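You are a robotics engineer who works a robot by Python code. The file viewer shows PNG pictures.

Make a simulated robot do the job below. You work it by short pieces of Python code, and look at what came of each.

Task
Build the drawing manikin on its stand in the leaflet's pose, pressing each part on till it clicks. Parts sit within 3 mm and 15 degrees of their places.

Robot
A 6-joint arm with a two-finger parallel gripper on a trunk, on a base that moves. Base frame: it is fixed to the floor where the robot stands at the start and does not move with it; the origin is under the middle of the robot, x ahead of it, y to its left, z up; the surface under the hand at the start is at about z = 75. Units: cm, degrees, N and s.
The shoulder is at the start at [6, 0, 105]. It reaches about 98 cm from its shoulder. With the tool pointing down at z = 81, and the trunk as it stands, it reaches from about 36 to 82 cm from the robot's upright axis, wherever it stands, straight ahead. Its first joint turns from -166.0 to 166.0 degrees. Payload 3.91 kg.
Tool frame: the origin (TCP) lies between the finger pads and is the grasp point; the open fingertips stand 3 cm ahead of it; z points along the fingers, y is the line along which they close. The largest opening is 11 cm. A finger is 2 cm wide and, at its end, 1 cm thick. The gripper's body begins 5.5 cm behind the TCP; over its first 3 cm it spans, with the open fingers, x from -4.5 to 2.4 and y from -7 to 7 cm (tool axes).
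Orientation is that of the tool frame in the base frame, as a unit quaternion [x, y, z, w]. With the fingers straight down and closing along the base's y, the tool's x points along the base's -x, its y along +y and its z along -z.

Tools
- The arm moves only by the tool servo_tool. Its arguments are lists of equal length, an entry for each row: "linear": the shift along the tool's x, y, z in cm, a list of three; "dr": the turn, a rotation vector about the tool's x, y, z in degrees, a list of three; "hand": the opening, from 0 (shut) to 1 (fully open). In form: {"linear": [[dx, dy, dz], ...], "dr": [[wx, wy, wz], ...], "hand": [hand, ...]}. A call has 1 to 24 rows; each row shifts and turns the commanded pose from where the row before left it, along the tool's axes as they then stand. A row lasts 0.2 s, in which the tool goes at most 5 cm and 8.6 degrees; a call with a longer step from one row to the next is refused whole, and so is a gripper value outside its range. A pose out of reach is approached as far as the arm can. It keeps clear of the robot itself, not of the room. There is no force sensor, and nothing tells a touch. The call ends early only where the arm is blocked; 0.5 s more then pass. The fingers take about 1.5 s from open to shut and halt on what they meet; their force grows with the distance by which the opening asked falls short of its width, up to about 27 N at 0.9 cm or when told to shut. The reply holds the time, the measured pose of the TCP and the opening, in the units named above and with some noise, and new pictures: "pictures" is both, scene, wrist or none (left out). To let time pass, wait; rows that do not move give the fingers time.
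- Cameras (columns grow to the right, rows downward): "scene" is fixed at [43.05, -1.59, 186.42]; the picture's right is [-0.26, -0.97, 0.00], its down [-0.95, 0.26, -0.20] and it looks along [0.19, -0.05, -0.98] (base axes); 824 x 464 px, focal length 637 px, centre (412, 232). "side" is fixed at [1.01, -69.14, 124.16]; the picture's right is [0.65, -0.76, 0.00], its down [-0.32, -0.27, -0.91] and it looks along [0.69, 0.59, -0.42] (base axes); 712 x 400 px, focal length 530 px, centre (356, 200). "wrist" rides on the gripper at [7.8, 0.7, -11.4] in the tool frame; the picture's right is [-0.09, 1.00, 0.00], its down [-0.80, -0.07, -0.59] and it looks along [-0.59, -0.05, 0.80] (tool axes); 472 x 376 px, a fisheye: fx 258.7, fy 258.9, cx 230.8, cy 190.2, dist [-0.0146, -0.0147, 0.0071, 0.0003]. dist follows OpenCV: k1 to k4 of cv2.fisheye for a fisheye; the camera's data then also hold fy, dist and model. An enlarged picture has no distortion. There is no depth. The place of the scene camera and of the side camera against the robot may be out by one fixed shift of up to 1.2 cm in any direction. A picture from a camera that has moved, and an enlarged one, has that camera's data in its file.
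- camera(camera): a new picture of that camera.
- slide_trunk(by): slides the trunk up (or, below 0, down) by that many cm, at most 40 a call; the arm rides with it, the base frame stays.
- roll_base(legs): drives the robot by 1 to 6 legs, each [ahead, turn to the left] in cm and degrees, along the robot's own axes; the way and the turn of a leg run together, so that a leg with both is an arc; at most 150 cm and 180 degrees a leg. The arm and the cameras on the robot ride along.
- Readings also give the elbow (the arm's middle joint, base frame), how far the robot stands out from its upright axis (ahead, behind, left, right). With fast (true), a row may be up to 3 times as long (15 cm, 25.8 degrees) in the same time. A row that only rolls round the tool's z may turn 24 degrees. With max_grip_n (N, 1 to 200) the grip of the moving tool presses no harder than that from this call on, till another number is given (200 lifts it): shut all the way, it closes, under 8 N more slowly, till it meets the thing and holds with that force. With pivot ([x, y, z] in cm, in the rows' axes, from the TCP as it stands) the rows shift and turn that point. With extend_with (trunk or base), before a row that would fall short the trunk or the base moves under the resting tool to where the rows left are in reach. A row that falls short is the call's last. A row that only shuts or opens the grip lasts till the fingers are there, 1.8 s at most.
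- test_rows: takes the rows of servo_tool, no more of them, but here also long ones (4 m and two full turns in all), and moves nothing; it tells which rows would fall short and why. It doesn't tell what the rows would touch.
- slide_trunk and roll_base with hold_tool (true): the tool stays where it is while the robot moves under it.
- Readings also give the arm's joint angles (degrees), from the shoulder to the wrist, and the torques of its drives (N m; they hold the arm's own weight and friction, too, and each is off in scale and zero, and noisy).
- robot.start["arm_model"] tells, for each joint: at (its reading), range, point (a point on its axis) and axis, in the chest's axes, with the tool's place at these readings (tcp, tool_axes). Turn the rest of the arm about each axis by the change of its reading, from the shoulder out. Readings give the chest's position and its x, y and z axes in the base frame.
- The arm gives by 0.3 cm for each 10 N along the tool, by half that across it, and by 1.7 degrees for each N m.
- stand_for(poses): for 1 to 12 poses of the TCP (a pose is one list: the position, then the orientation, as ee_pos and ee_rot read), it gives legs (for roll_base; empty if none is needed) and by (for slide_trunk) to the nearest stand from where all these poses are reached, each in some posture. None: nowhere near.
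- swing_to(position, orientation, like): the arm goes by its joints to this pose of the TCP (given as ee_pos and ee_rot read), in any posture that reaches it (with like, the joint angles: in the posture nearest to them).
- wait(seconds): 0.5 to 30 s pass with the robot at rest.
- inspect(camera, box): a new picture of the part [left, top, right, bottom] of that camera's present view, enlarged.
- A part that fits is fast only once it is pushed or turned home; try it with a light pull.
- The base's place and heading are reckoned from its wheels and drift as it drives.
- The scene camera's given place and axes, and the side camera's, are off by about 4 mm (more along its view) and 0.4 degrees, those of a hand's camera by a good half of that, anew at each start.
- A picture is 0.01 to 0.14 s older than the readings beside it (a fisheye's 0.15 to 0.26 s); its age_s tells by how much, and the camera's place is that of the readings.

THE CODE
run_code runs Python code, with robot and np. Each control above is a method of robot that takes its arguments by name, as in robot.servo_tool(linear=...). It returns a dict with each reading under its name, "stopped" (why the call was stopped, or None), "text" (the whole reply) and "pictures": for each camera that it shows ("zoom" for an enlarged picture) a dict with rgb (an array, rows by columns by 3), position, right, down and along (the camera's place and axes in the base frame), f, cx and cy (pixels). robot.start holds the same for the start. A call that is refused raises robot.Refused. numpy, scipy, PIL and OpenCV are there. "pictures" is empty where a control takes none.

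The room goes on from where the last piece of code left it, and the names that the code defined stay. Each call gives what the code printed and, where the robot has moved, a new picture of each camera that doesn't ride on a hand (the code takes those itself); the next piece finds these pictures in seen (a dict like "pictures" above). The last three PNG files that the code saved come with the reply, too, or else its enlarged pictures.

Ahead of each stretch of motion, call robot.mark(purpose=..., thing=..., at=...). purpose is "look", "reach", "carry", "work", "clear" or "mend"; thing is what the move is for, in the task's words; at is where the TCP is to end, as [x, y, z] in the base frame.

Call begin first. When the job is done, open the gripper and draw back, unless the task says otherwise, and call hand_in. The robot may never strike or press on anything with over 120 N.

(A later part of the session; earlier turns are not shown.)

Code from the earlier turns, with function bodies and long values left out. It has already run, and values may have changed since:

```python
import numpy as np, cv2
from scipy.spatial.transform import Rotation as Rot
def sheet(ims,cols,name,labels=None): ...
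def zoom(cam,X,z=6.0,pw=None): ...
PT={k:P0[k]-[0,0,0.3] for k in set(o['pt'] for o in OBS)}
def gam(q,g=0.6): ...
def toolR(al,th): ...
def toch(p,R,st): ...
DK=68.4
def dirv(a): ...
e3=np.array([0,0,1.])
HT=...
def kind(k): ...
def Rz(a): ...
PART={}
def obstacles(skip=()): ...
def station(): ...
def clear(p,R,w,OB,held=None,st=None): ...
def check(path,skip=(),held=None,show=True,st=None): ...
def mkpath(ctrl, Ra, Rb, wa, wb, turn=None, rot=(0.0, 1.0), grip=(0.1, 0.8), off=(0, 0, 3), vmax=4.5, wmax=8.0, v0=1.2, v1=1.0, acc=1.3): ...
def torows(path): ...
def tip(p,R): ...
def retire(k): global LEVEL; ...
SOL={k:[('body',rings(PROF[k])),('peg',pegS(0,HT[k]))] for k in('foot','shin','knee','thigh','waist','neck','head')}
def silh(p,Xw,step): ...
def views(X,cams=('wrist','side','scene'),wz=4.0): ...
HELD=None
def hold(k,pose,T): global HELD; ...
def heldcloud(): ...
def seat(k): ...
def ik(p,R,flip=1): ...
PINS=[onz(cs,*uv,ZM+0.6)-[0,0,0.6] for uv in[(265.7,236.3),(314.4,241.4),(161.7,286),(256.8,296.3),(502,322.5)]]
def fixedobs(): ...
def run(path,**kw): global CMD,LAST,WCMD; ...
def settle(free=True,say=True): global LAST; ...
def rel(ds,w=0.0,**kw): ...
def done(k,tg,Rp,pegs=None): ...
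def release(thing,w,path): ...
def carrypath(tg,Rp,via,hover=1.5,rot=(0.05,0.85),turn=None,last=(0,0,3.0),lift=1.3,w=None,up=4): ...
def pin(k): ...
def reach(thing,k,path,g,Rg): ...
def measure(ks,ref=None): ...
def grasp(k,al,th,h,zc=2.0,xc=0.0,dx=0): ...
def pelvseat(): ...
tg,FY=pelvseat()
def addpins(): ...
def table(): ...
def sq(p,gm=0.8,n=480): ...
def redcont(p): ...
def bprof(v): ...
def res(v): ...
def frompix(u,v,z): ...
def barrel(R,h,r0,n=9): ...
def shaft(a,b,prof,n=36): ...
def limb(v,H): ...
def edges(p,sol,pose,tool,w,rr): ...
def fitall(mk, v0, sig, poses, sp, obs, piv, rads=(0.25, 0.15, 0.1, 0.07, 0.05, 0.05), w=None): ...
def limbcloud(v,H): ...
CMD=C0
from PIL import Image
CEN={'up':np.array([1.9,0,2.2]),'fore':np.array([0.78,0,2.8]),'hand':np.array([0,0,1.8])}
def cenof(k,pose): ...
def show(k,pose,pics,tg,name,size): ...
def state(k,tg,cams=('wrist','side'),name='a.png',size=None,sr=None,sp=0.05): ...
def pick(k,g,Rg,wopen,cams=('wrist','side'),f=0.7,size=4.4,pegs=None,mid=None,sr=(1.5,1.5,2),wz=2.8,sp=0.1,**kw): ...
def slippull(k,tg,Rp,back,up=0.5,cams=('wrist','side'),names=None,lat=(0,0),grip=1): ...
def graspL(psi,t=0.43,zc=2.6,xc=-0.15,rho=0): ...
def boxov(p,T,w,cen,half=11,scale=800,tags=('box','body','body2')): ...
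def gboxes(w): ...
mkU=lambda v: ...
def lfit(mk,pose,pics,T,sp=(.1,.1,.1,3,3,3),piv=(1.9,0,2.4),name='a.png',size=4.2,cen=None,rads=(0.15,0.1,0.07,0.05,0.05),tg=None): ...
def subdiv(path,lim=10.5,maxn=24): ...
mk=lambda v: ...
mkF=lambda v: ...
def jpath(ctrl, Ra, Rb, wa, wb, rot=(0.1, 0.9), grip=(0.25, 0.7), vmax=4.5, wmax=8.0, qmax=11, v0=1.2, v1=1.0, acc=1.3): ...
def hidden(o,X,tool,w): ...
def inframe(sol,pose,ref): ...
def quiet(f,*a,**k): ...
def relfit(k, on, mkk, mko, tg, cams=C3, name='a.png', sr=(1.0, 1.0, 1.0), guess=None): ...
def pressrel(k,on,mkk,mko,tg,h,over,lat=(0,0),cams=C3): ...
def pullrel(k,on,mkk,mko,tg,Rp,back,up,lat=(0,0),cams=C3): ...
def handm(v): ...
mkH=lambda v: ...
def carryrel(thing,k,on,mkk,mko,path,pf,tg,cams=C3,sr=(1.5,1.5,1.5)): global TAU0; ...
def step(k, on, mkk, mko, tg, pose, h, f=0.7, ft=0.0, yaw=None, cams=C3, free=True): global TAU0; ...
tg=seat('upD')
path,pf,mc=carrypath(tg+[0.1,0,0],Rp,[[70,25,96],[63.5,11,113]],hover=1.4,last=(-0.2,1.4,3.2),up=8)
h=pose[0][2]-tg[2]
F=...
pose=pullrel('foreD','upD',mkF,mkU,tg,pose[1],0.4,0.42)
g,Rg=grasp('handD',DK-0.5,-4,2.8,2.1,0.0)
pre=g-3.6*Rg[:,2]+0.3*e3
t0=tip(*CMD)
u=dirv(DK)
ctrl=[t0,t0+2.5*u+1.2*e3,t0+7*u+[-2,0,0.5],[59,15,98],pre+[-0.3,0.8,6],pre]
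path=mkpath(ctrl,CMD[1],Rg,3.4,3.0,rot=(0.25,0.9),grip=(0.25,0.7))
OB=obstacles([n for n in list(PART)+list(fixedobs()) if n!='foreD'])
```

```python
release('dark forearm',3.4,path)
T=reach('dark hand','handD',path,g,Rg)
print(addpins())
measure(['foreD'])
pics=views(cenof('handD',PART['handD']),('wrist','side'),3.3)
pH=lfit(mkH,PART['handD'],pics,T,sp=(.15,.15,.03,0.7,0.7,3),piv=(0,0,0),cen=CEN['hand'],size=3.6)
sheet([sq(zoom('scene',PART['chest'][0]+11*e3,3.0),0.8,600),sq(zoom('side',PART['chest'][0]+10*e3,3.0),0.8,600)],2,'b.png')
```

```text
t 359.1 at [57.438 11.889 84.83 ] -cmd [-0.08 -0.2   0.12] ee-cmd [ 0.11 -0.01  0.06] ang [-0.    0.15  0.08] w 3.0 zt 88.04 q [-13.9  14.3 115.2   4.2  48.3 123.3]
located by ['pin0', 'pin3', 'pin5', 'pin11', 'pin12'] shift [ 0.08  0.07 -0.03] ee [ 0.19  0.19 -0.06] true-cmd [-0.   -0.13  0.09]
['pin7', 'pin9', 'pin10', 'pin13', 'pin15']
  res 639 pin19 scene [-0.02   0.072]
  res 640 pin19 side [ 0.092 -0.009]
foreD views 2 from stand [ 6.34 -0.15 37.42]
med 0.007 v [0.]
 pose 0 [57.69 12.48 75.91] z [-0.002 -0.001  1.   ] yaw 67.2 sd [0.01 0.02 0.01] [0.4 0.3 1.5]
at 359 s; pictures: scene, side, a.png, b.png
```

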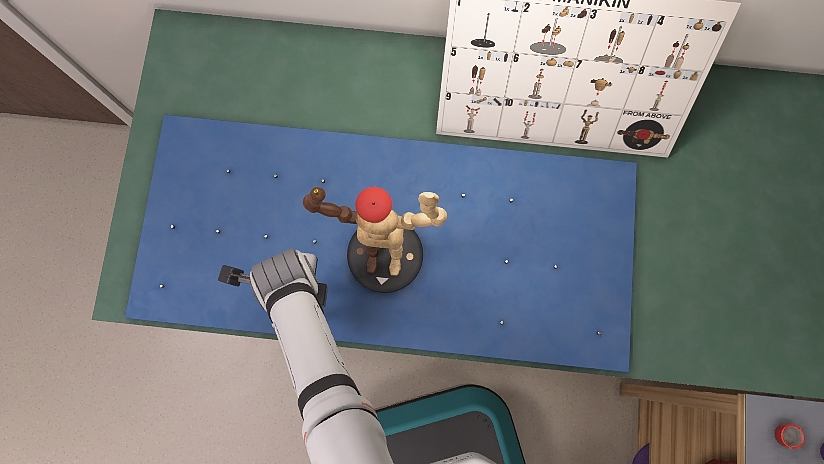

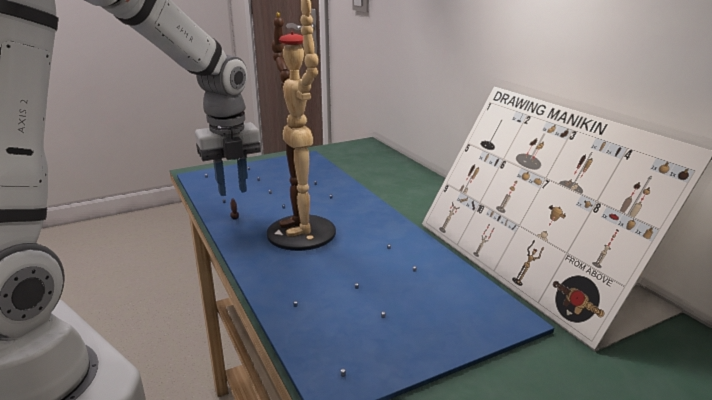

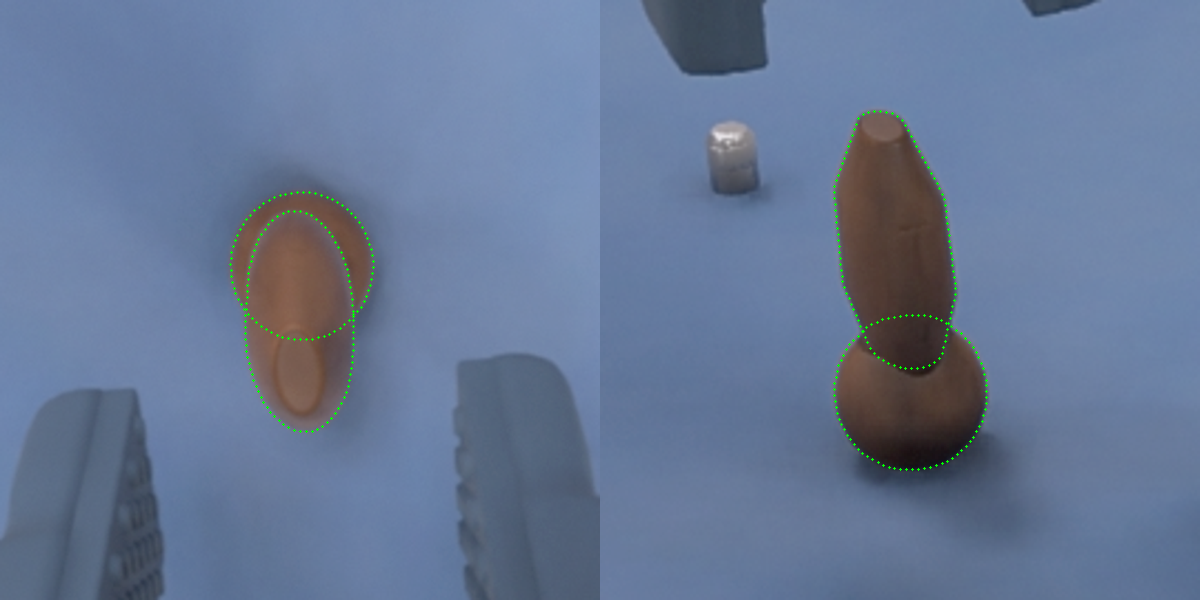

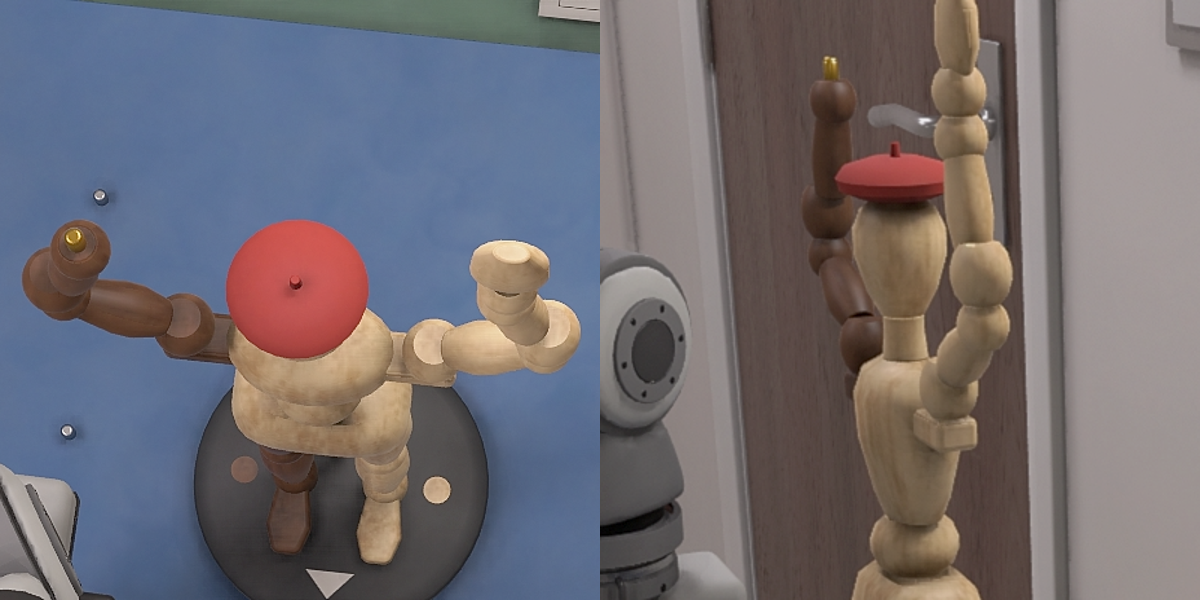

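```python
PART['handD']=pH;bpin=pin('handD')
g,Rg=grasp('handD',DK-0.7,-4,2.8,2.05,0.0)
T=pick('handD',g,Rg,3.0,pegs=[],sr=(2,2,2),f=0.4,size=3.6,wz=3.3,sp=0.15)
PINS.append(bpin);print('tip',tip(*T)-g)
CMD[0]=CMD[0]+0.4*(T[0]-CMD[0])
tg=seat('foreD');Rp=Rz(FY)
path,pf,mc=carrypath(tg+[0.08,0.1,0],Rp,[[56.5,14,100],[57,10,120]],hover=1.35,last=(-2.2,1.2,2.6),up=10)
print(np.array([np.r_[tip(a,b),ik(*toch(a,b,station()))] for a,b,c in path]).round().astype(int),mc)
OB=obstacles();print([round(min(v[0] for v in clear(a,b,1.1,OB,heldcloud())[0].values()),2) for a,b,c in path])
lin,dr,h=torows(path);r=robot.test_rows(linear=lin,dr=dr,hand=h);print(r['text'])
```

```text
t 361.3 at [57.696 12.427 80.676] -cmd [ 0.07  0.08 -0.08] ee-cmd [ 0.3   0.25 -0.15] ang [-0.03  0.2  -0.29] w 1.13 zt 88.04 q [-14.5  18.4 117.    4.7  42.5 123.8]
  res 639 pin19 scene [-0.02   0.076]
  res 640 pin19 side [ 0.087 -0.009]
located by ['pin0', 'pin3', 'pin11', 'pin12'] shift [ 0.06  0.13 -0.05] ee [ 0.23  0.17 -0.07] true-cmd [ 0.13  0.21 -0.13]
handD fit base [57.708 12.48  75.93 ] shift [ 0.017 -0.001  0.016] turn [-0.5  1.  -0.1] tilt [0.9 0.4] yaw 67.1 sd [0.02 0.02 0.02] [0.9 0.8 1.9] med|e| 0.007
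in hand [-0.412 -0.004  4.682]
tip [ 0.12   0.209 -0.13 ]
clear: {'tip': (2.26, 'foreD', 13), 'finger': (4.64, 'foreD', 13), 'body': (4.33, 'foreD', 5), 'body2': (3.99, 'foreD', 5), 'wrist': (3.36, 'foreD', 2), 'arm': (4.86, 'foreD', 2), 'held': (0.6, 'foreD', 13)} rows 13
  q min [-15   4  51   3  44 115] max [ -2  19 117   5 109 126] end [ -2  19  51   4 108 115] max step [ 4  5 10  0  7  3]
clear: {'tip': (0.96, 'foreD', 0), 'finger': (3.3, 'foreD', 0)} rows 1
  q min [ -2  17  55   4 105 115] max [ -2  17  55   4 105 115] end [ -2  17  55   4 105 115] max step [0 0 0 0 0 0]
  lean [68.8 -4.7]
[[ 58  13  78 -14  18 118   5  42 123]
 [ 58  13  79 -14  17 117   5  44 123]
 [ 58  13  81 -14  15 115   4  48 124]
 [ 58  13  85 -15  12 113   4  53 124]
 [ 58  13  89 -15   9 109   4  59 125]
 [ 57  13  94 -15   7 105   4  65 126]
 [ 57  13  98 -15   5 101   3  72 126]
 [ 57  13 102 -15   4  95   3  78 126]
 [ 57  12 107 -14   4  89   3  85 126]
 [ 57  12 111 -13   4  82   4  91 125]
 [ 58  10 115 -11   6  73   4  98 123]
 [ 59   8 118  -9  10  62   4 105 121]
 [ 62   6 120  -5  15  53   4 109 118]
 [ 64   4 119  -3  18  51   4 109 116]
 [ 65   4 118  -2  19  51   4 108 115]] 0.6036471365692183
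[0.07, 0.64, 3.06, 3.36, 3.91, 4.02, 4.13, 4.43, 4.83, 5.9, 7.11, 6.04, 3.81, 1.59, 0.6]
every row is in reach
at 361 s; pictures: scene, side, a.png
```

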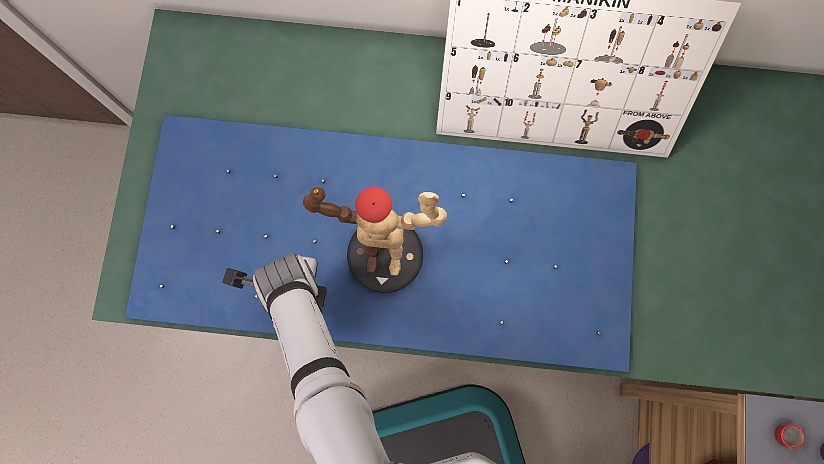

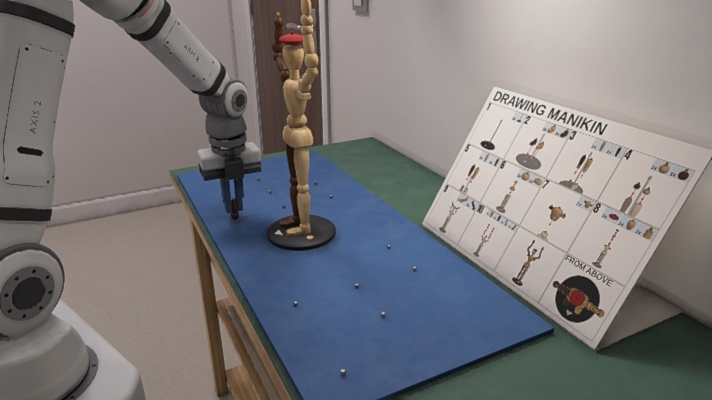

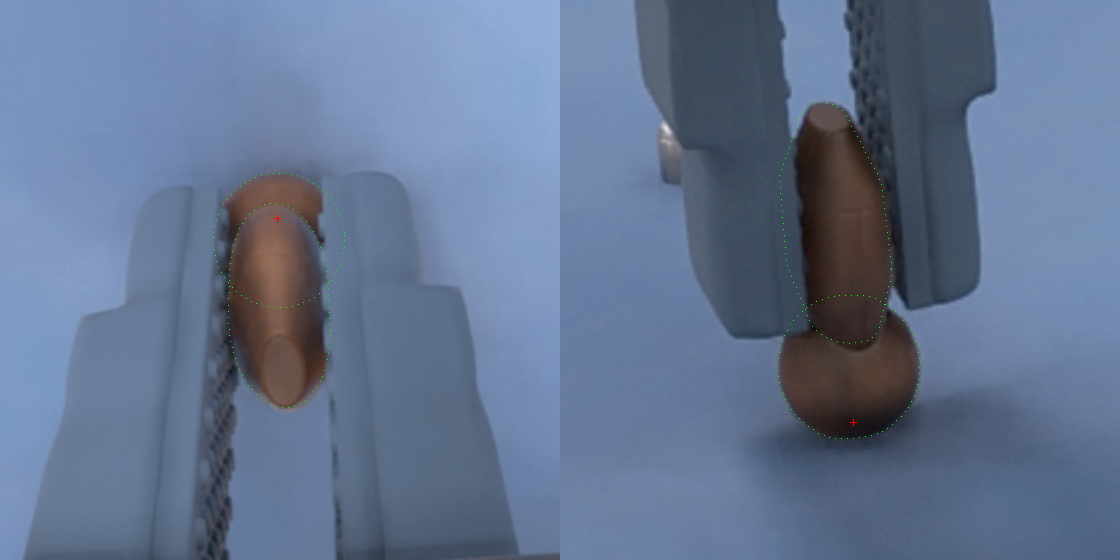

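```python
pose,T=carryrel('dark hand','handD','foreD',mkH,mkF,path,pf,tg)
```

```text
t 365.0 at [ 64.226   3.15  120.866] -cmd [-0.23 -0.21  0.07] ee-cmd [-0.03 -0.07  0.03] ang [ 0.18 -0.16 -0.35] w 1.13 zt 88.04 q [ -1.9  18.4  51.3   4.4 107.7 115. ]
located by ['pin0', 'pin1', 'pin3', 'pin5', 'pin6', 'pin8', 'pin11', 'pin12'] shift [ 0.06  0.06 -0.  ] ee [ 0.19  0.14 -0.05] true-cmd [-0.17 -0.15  0.07]
shifts {'wrist': array([ 0.07,  0.01, -0.01]), 'side': array([ 0.02, -0.01, -0.02])} hand says [-0.15 -0.05  1.43] REL [-0.16 -0.07  1.34] tilt [-0.3 -1.5] yaw 68.0
in hand [-0.439 -0.008  4.767]
at 365 s; pictures: scene, side, a.png
```

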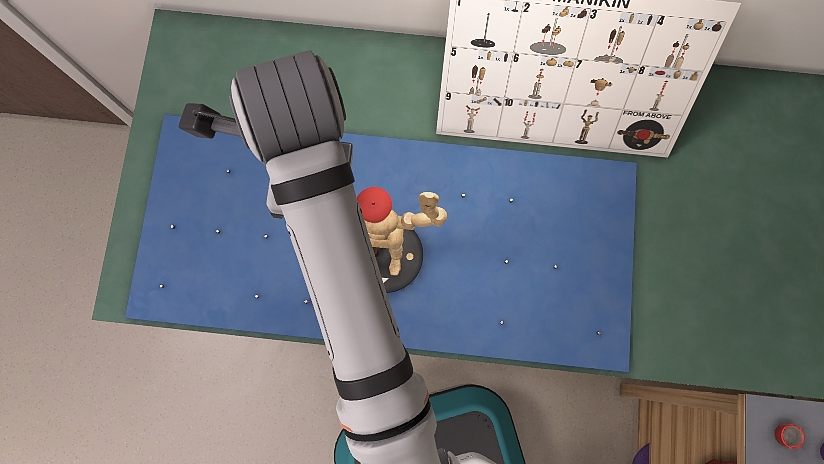

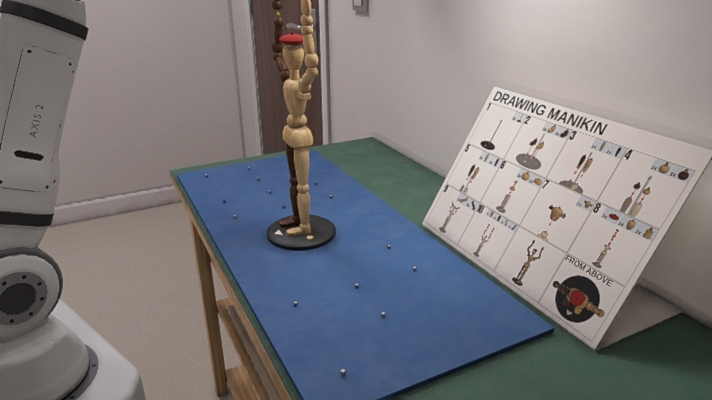

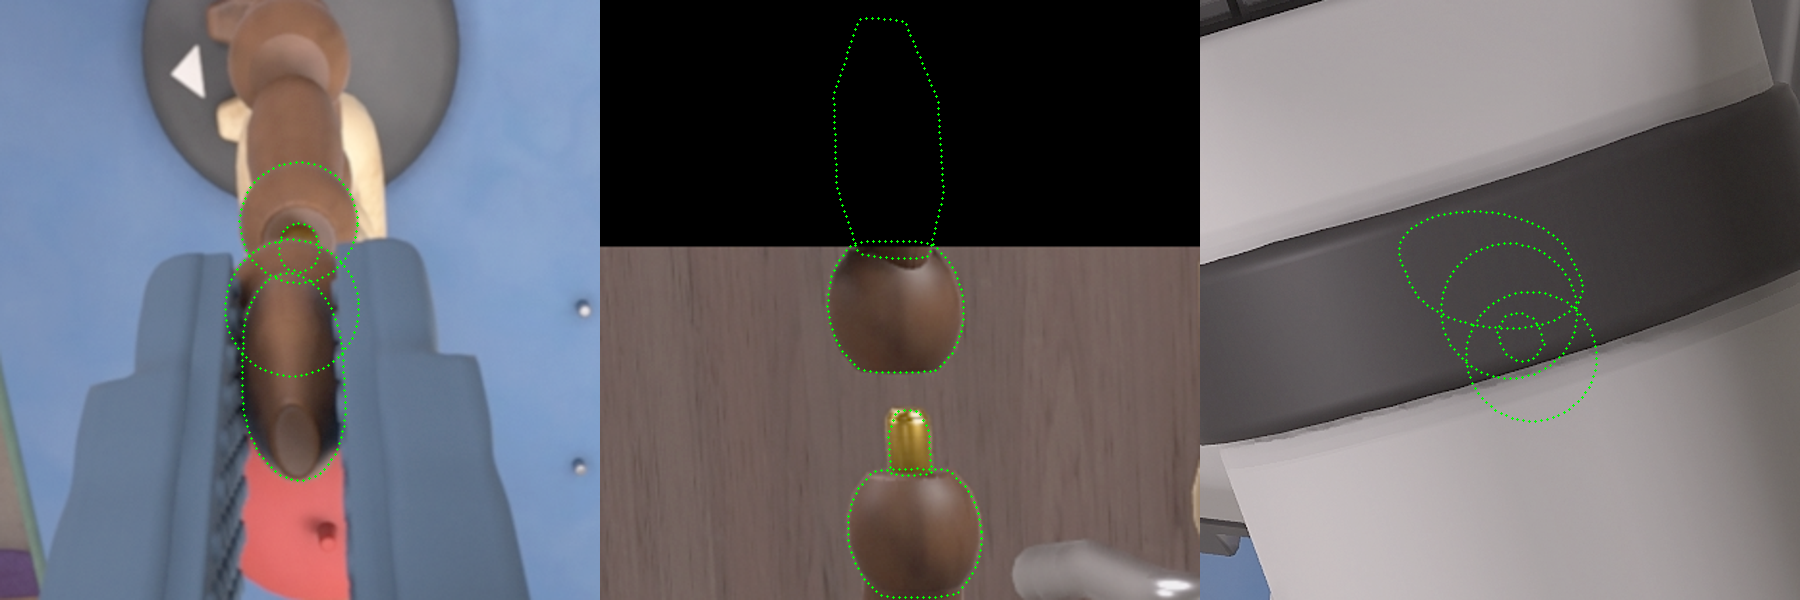

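```python
C2=('wrist','side')
HELD['b']=np.array([-0.415,-0.005,4.71]);HELD['R']=T[1].T@(Rot.from_rotvec(np.radians([0.5,0,0])).as_matrix()@Rz(68.2))
pose,T=relfit('handD','foreD',mkH,mkF,tg,C2,name='b.png',sr=(0.8,0.8,1));hold('handD',pose,T)
pose,F=step('handD','foreD',mkH,mkF,tg,pose,1.02,f=0.6,cams=C2)
```

```text
shifts {'wrist': array([ 0.07,  0.01, -0.01]), 'side': array([ 0.02, -0.01, -0.02])} hand says [-0.15 -0.05  1.4 ] REL [-0.17 -0.09  1.34] tilt [-0. -1.] yaw 68.1
in hand [-0.47  -0.012  4.771]
t 366.2 at [ 64.261   3.182 120.352] -cmd [-0.3  -0.23 -0.12] ee-cmd [-0.05 -0.03 -0.01] ang [ 0.16 -0.09 -0.27] w 1.13 zt 88.04 q [ -2.   18.3  52.    4.4 107.1 114.9]
  res 659 pin6 wrist [-0.058  0.072]
  res 660 pin8 wrist [-0.074  0.034]
located by ['pin0', 'pin1', 'pin3', 'pin5', 'pin6', 'pin8', 'pin11', 'pin12'] shift [0.15 0.05 0.13] ee [0.25 0.21 0.12] true-cmd [-0.15 -0.18  0.01]
F [ 0.4 -0.1 -0.8]
shifts {'wrist': array([ 0.1 ,  0.03, -0.03]), 'side': array([ 0.02, -0.01, -0.02])} hand says [-0.08 -0.09  0.98] REL [-0.08 -0.08  0.99] tilt [ 0.  -1.3] yaw 68.2
in hand [-0.458 -0.013  4.758]
at 366 s; pictures: scene, side, b.png, a.png
```

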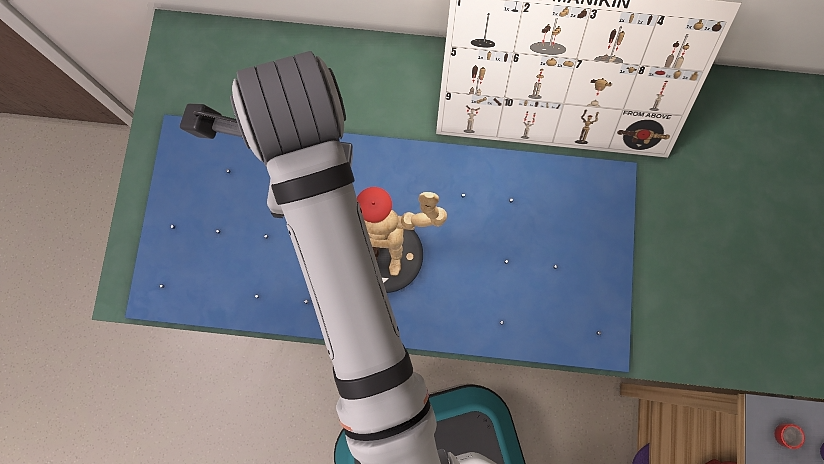

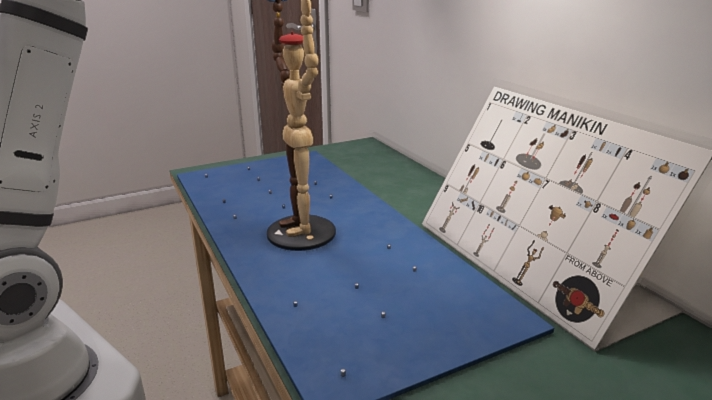

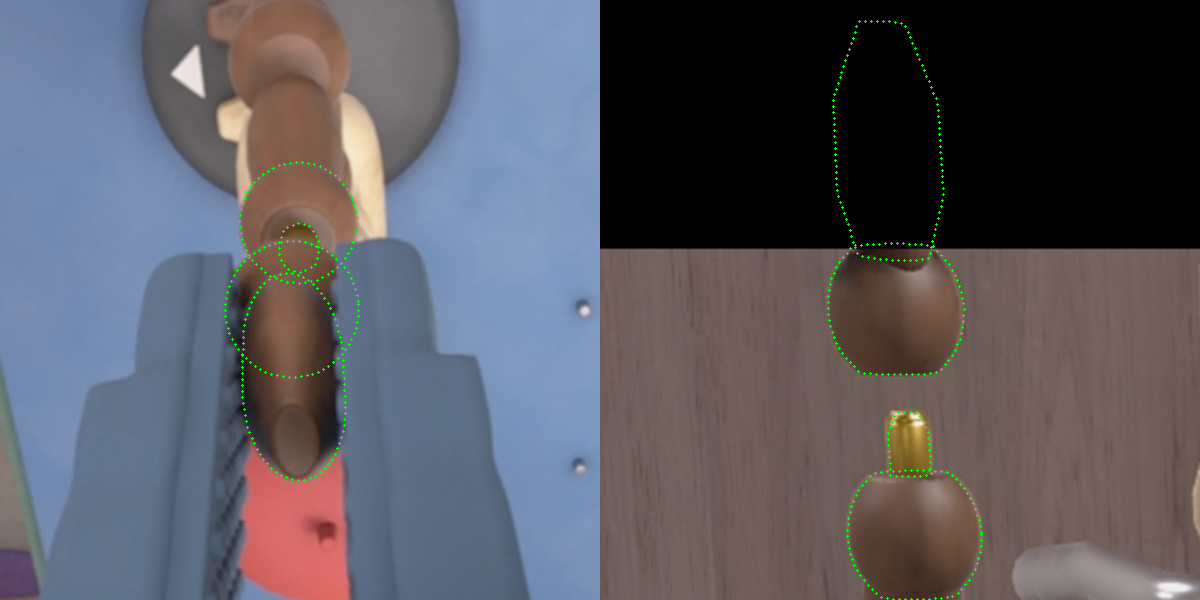

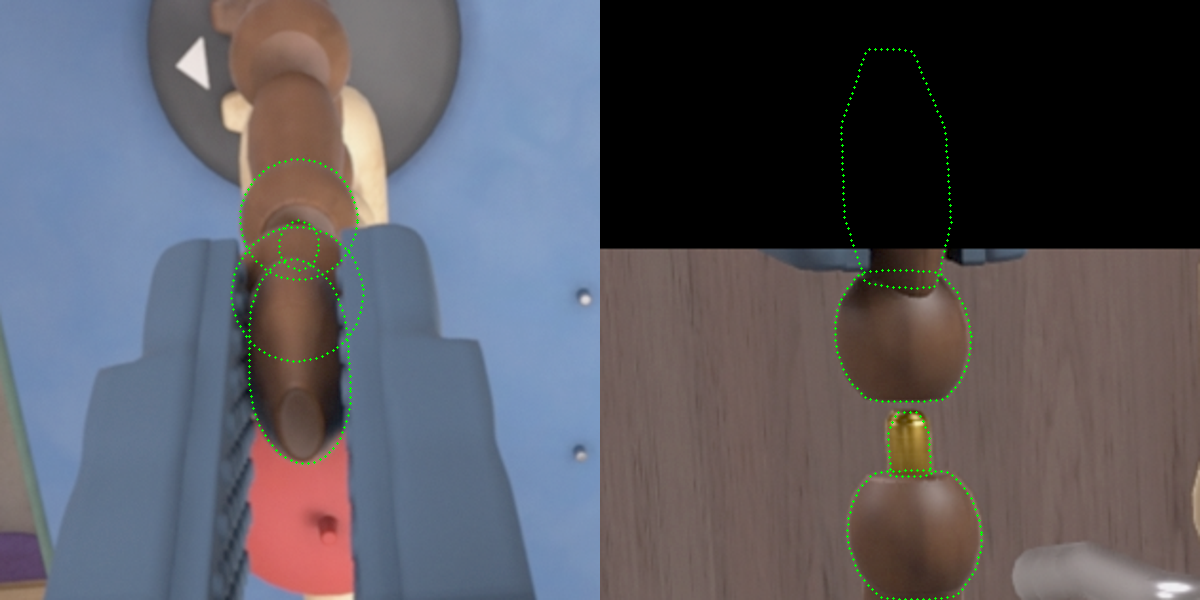

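```python
pose,F=step('handD','foreD',mkH,mkF,tg,pose,0.45,f=0.7,cams=C2,free=False);h=pose[0][2]-tg[2]
if h<0.58 and F[2]<2.5 and np.hypot(*(pose[0]-tg)[:2])<0.13:
    robot.mark(purpose='work',thing='dark hand',at=pf.round(2).tolist())
    pose,F=pressrel('handD','foreD',mkH,mkF,tg,h,0.42,cams=C2)
```

```text
t 367.6 at [ 64.201   3.366 119.842] -cmd [-0.41 -0.11 -0.09] ee-cmd [-0.01 -0.09 -0.1 ] ang [ 0.16 -0.09 -0.36] w 1.13 zt 88.04 q [ -2.1  17.9  53.5   4.4 106.  115. ]
  res 659 pin6 wrist [-0.058  0.072]
  res 660 pin8 wrist [-0.073  0.033]
located by ['pin0', 'pin1', 'pin3', 'pin5', 'pin8', 'pin11', 'pin12'] shift [0.31 0.02 0.05] ee [ 0.4   0.01 -0.01] true-cmd [-0.11 -0.09 -0.04]
F [0.  0.  0.2]
shifts {'wrist': array([-0.01, -0.02,  0.01]), 'side': array([-0.01,  0.01, -0.03])} hand says [0.12 0.12 0.36] REL [0.13 0.16 0.41] tilt [ 0.1 -1.5] yaw 68.1
in hand [-0.417 -0.017  4.711]
at 368 s; pictures: scene, side, a.png
```

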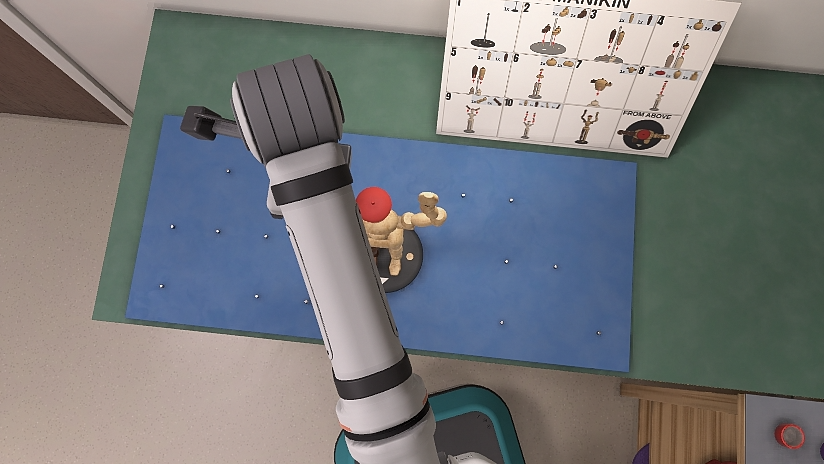

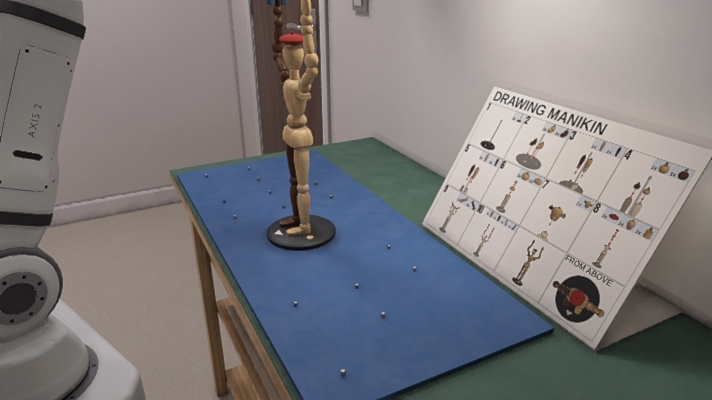

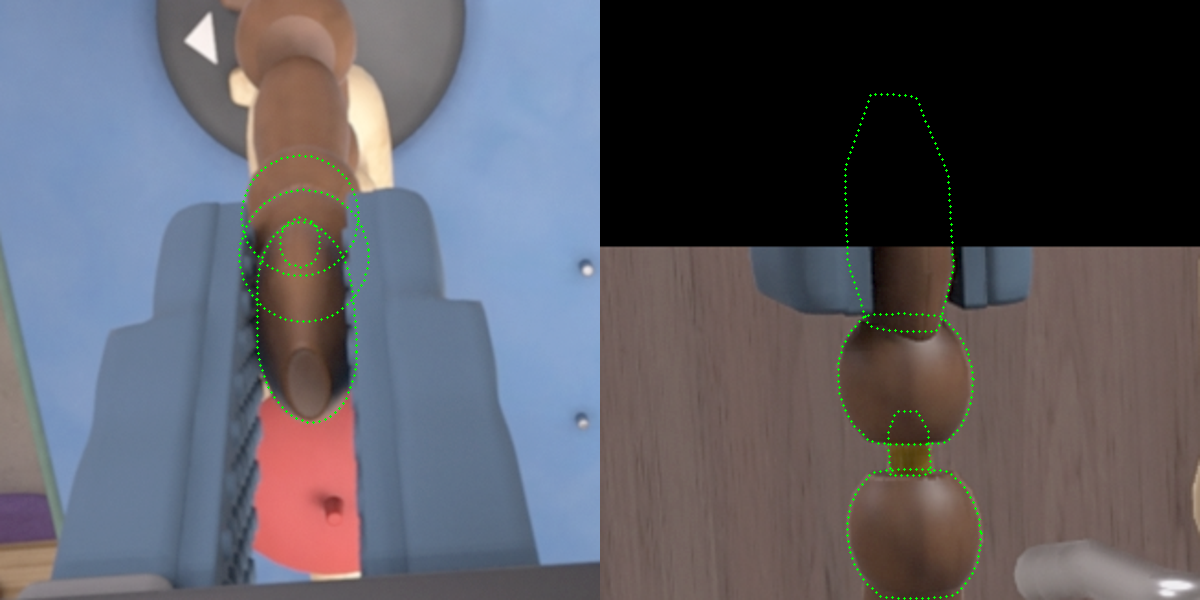

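```python
robot.mark(purpose='work',thing='dark hand',at=pf.round(2).tolist())
pose,F=pressrel('handD','foreD',mkH,mkF,tg,0.41,0.42,cams=C2)
```

```text
t 369.0 at [ 64.106   3.265 119.449] -cmd [-0.51 -0.21  0.35] ee-cmd [-0.16 -0.12  0.24] ang [ 0.27 -0.5  -0.29] w 1.13 zt 88.05 q [ -2.   17.3  55.3   4.5 104.6 114.7]
located by ['pin0', 'pin1', 'pin3', 'pin5', 'pin6', 'pin8', 'pin11', 'pin12'] shift [0.19 0.06 0.01] ee [ 0.34  0.08 -0.11] true-cmd [-0.32 -0.15  0.36]
pressed F [1.1 1.9 7.6]
shifts {'wrist': array([-0.04,  0.05, -0.  ]), 'side': array([-0.02,  0.01, -0.07])} hand says [-0.01  0.03 -0.01] REL [ 0.    0.04 -0.  ] tilt [-0.5 -1.6] yaw 68.2
at 369 s; pictures: scene, side, b.png
```

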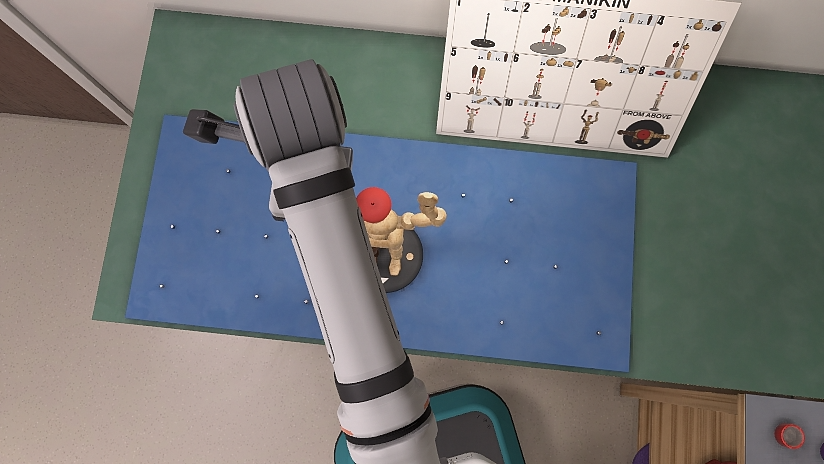

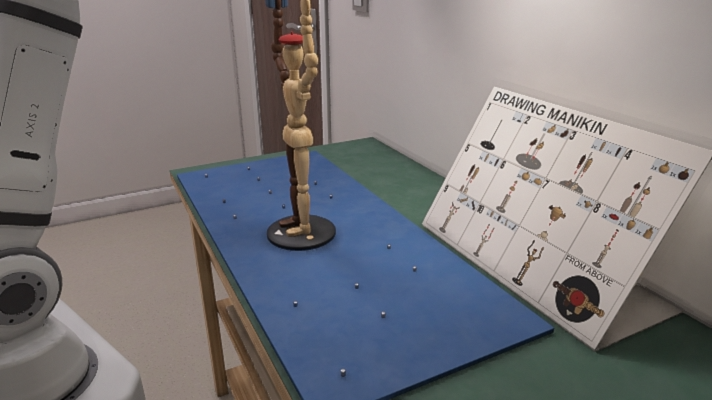

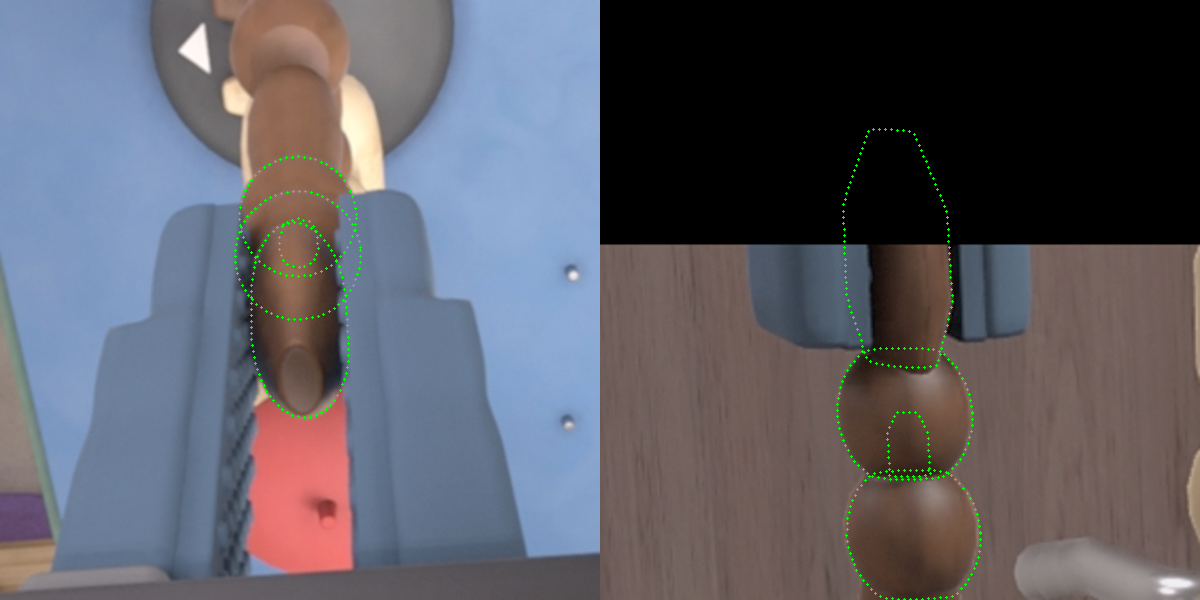

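```python
pose=pullrel('handD','foreD',mkH,mkF,tg,pose[1],0.44,0.5,cams=C2)
sheet([sq(zoom('side',tg-1*e3,6),0.7,700)],1,'b.png')
```

```text
t 371.5 at [ 64.409   3.43  119.899] -cmd [-0.2  -0.04 -0.14] ee-cmd [ 0.01 -0.08 -0.23] ang [-0.09  0.09 -0.31] w 1.22 zt 88.04 q [ -2.3  18.1  53.2   4.2 106.3 115.1]
  res 682 pin6 wrist [-0.066  0.026]
located by ['pin0', 'pin1', 'pin3', 'pin5', 'pin6', 'pin8', 'pin11', 'pin12'] shift [ 0.1   0.05 -0.02] ee [ 0.21 -0.04 -0.09] true-cmd [-0.1   0.01 -0.16]
pull F [-0.8 -0.2 -0.9] fingers say [0.11 0.21 0.41]
shifts {'wrist': array([ 0.04,  0.01, -0.  ]), 'side': array([ 0.04, -0.03, -0.01])} hand says [0.   0.   0.06] REL [ 0.04  0.07 -0.01] tilt [-0.4 -1.3] yaw 68.3
at 371 s; pictures: scene, side, a.png, b.png
```

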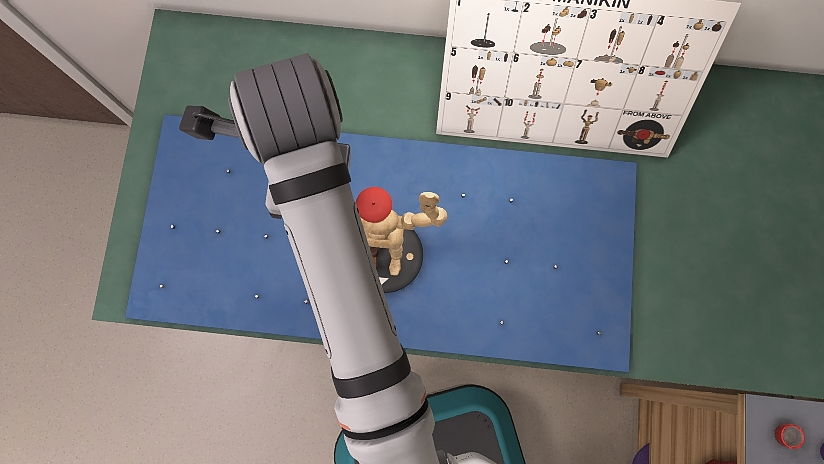

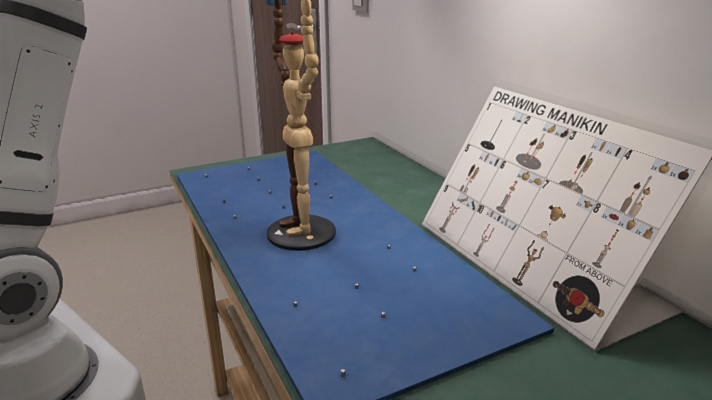

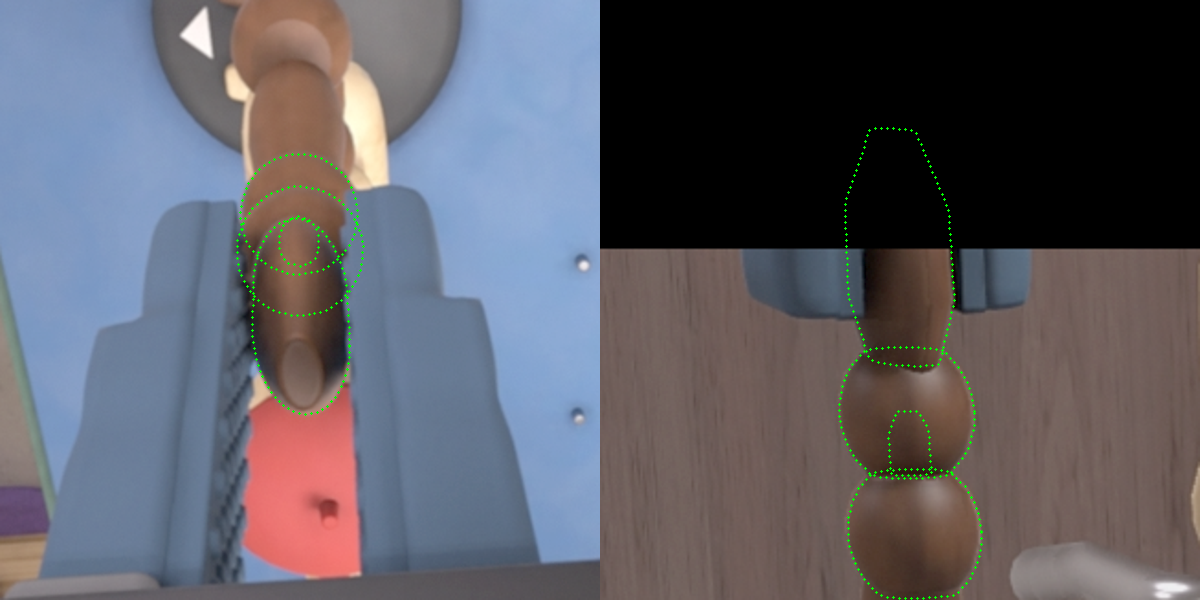

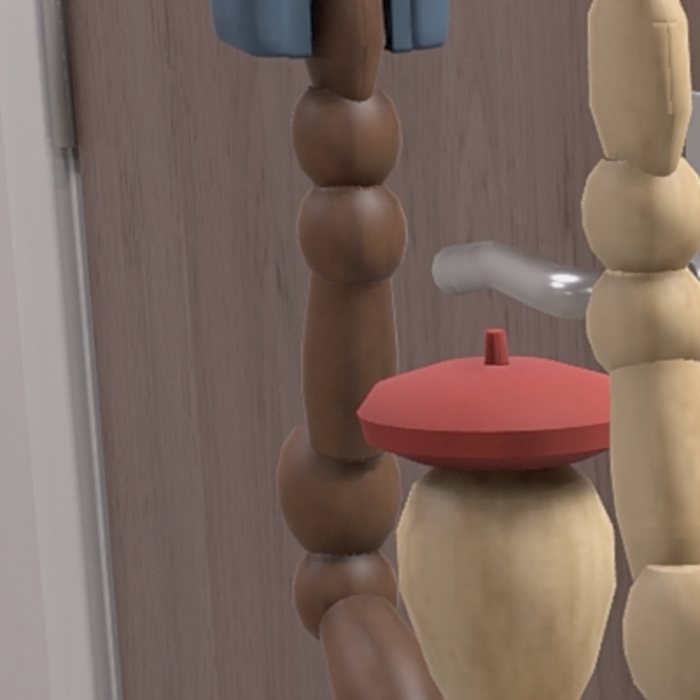

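```python
done('handD',tg+[0.01,0,0.0],Rz(FY),pegs={})
t0=tip(*CMD);u=dirv(DK);Re=toolR(DK,0)
ctrl=[t0,t0+2.2*u+1.0*e3,t0+5*u+[-2.5,0,1.2],[54,16,117],[48,22,114]]
path=mkpath(ctrl,CMD[1],Re,3.4,11.0,rot=(0.4,1.0),grip=(0.35,0.95))
check(path,skip=['handD']);print(np.array([np.r_[tip(a,b),ik(*toch(a,b,station())),c] for a,b,c in path]).round().astype(int))
OB=obstacles([n for n in list(PART)+list(fixedobs()) if n!='handD']);print([round(min(v[0] for v in clear(a,b,c,OB)[0].values()),2) for a,b,c in path]);check(path,skip=[n for n in list(PART)+list(fixedobs()) if n!='handD'])
lin,dr,h=torows(path);r=robot.test_rows(linear=lin,dr=dr,hand=h);print(r['text'])
```

```text
clear: {'tip': (2.04, 'foreD', 0), 'finger': (4.12, 'foreD', 0)} rows 8
  q min [-33   1  49   0  99 115] max [ -2  20  80   4 108 144] end [-33   1  80   0  99 144] max step [6 5 8 1 3 5]
[[ 65   4 117  -2  18  53   4 107 115   3]
 [ 65   5 118  -4  20  49   4 108 117   3]
 [ 64   8 118  -7  18  52   4 108 120   3]
 [ 60  11 118 -11  13  60   4 105 124   3]
 [ 57  14 117 -16   8  66   3 103 128   5]
 [ 54  16 116 -22   5  72   2 101 133   8]
 [ 51  19 115 -27   3  76   1 100 139  10]
 [ 49  21 114 -31   2  78   0 100 142  11]
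 [ 48  22 114 -33   1  80   0  99 144  11]]
[0.95, 1.14, 2.04, 4.96, 8.14, 10.96, 13.72, 22.25, 23.29]
clear: {'tip': (0.95, 'handD', 0), 'finger': (1.38, 'handD', 0)} rows 8
  q min [-33   1  49   0  99 115] max [ -2  20  80   4 108 144] end [-33   1  80   0  99 144] max step [6 5 8 1 3 5]
every row is in reach
at 371 s; pictures: scene, side
```

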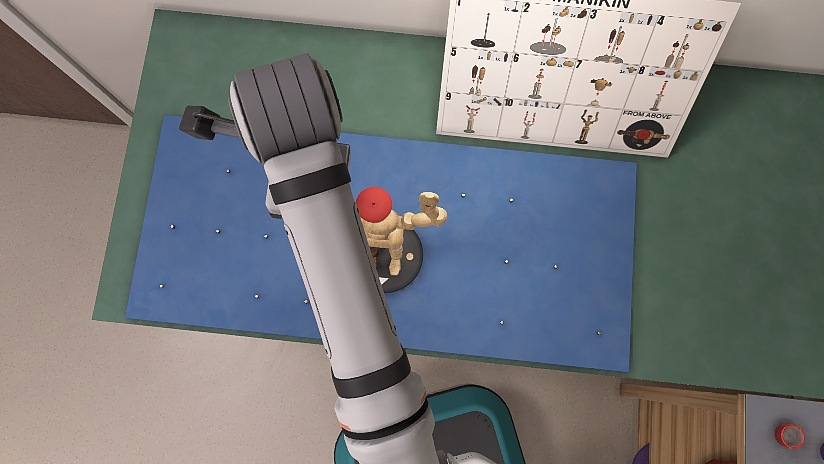

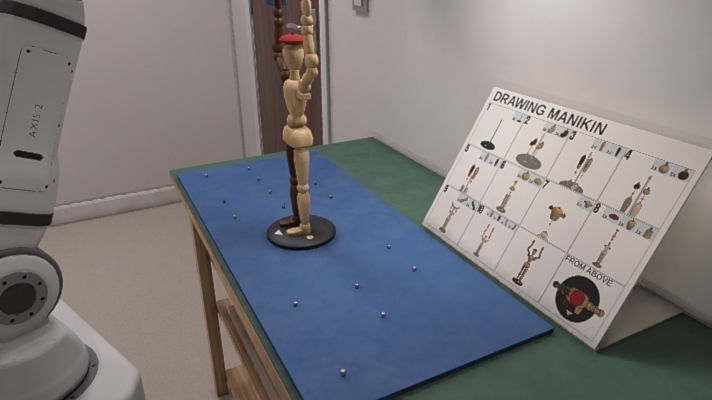

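```python
robot.mark(purpose='clear',thing='dark hand',at=path[-1][0].round(2).tolist())
rel([[0,0,0]],3.4,max_grip_n=200);run(path);T=settle()
m=(PT['pegL']+PT['pegD'])/2;m[2]-=0.34;ax=m+0.15*dirv(FY-90)
nom={'beret':(0,33.9,0),'upD':(4.2,26.8,0),'upL':(-4.2,26.8,180),'foreD':(7.8,31.43,180),'foreL':(-7.8,31.43,0),'handD':(6.4,37.45,0),'handL':(-6.4,37.45,0),'head':(0,29.7,0),'neck':(0,28.1,0),'chest':(0,22.1,0)}
NOMP={k:(ax+x*dirv(FY)+z*e3,Rz(FY+a)) for k,(x,z,a) in nom.items()}
ALL=dict(PART);ALL.update(NOMP)
def allov(p,names):
    im=gam(p,0.75)['rgb'].copy();sc_=1.6;im=cv2.resize(im,None,fx=sc_,fy=sc_,interpolation=cv2.INTER_CUBIC)
    for k in names:
        for n,X in SOL[kind(k)]:
            if n in('peg','toe'): continue
            for a in silh(p,X@ALL[k][1].T+ALL[k][0],4)[1]: cv2.circle(im,(int((a[0]+.5)*sc_),int((a[1]+.5)*sc_)),0,(0,255,0),-1)
    return im
p1=zoom('scene',ax+33*e3,4.2);Image.fromarray(allov(p1,list(nom))).save('a.png')
p2=zoom('side',ax+33*e3,3.6);Image.fromarray(allov(p2,list(nom))).save('b.png')
p3=zoom('side',ax+11*e3,2.6);Image.fromarray(allov(p3,[k for k in PART if k not in nom])).save('c.png')
```

```text
t 374.8 at [ 47.879  21.742 117.123] -cmd [-0.12 -0.26  0.12] ee-cmd [ 0.15 -0.08 -0.01] ang [ 0.09 -0.26 -0.14] w 10.93 zt 88.04 q [-32.6   1.1  79.9   0.   98.7 144.3]
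at 375 s; pictures: scene, side, a.png, b.png, c.png
```

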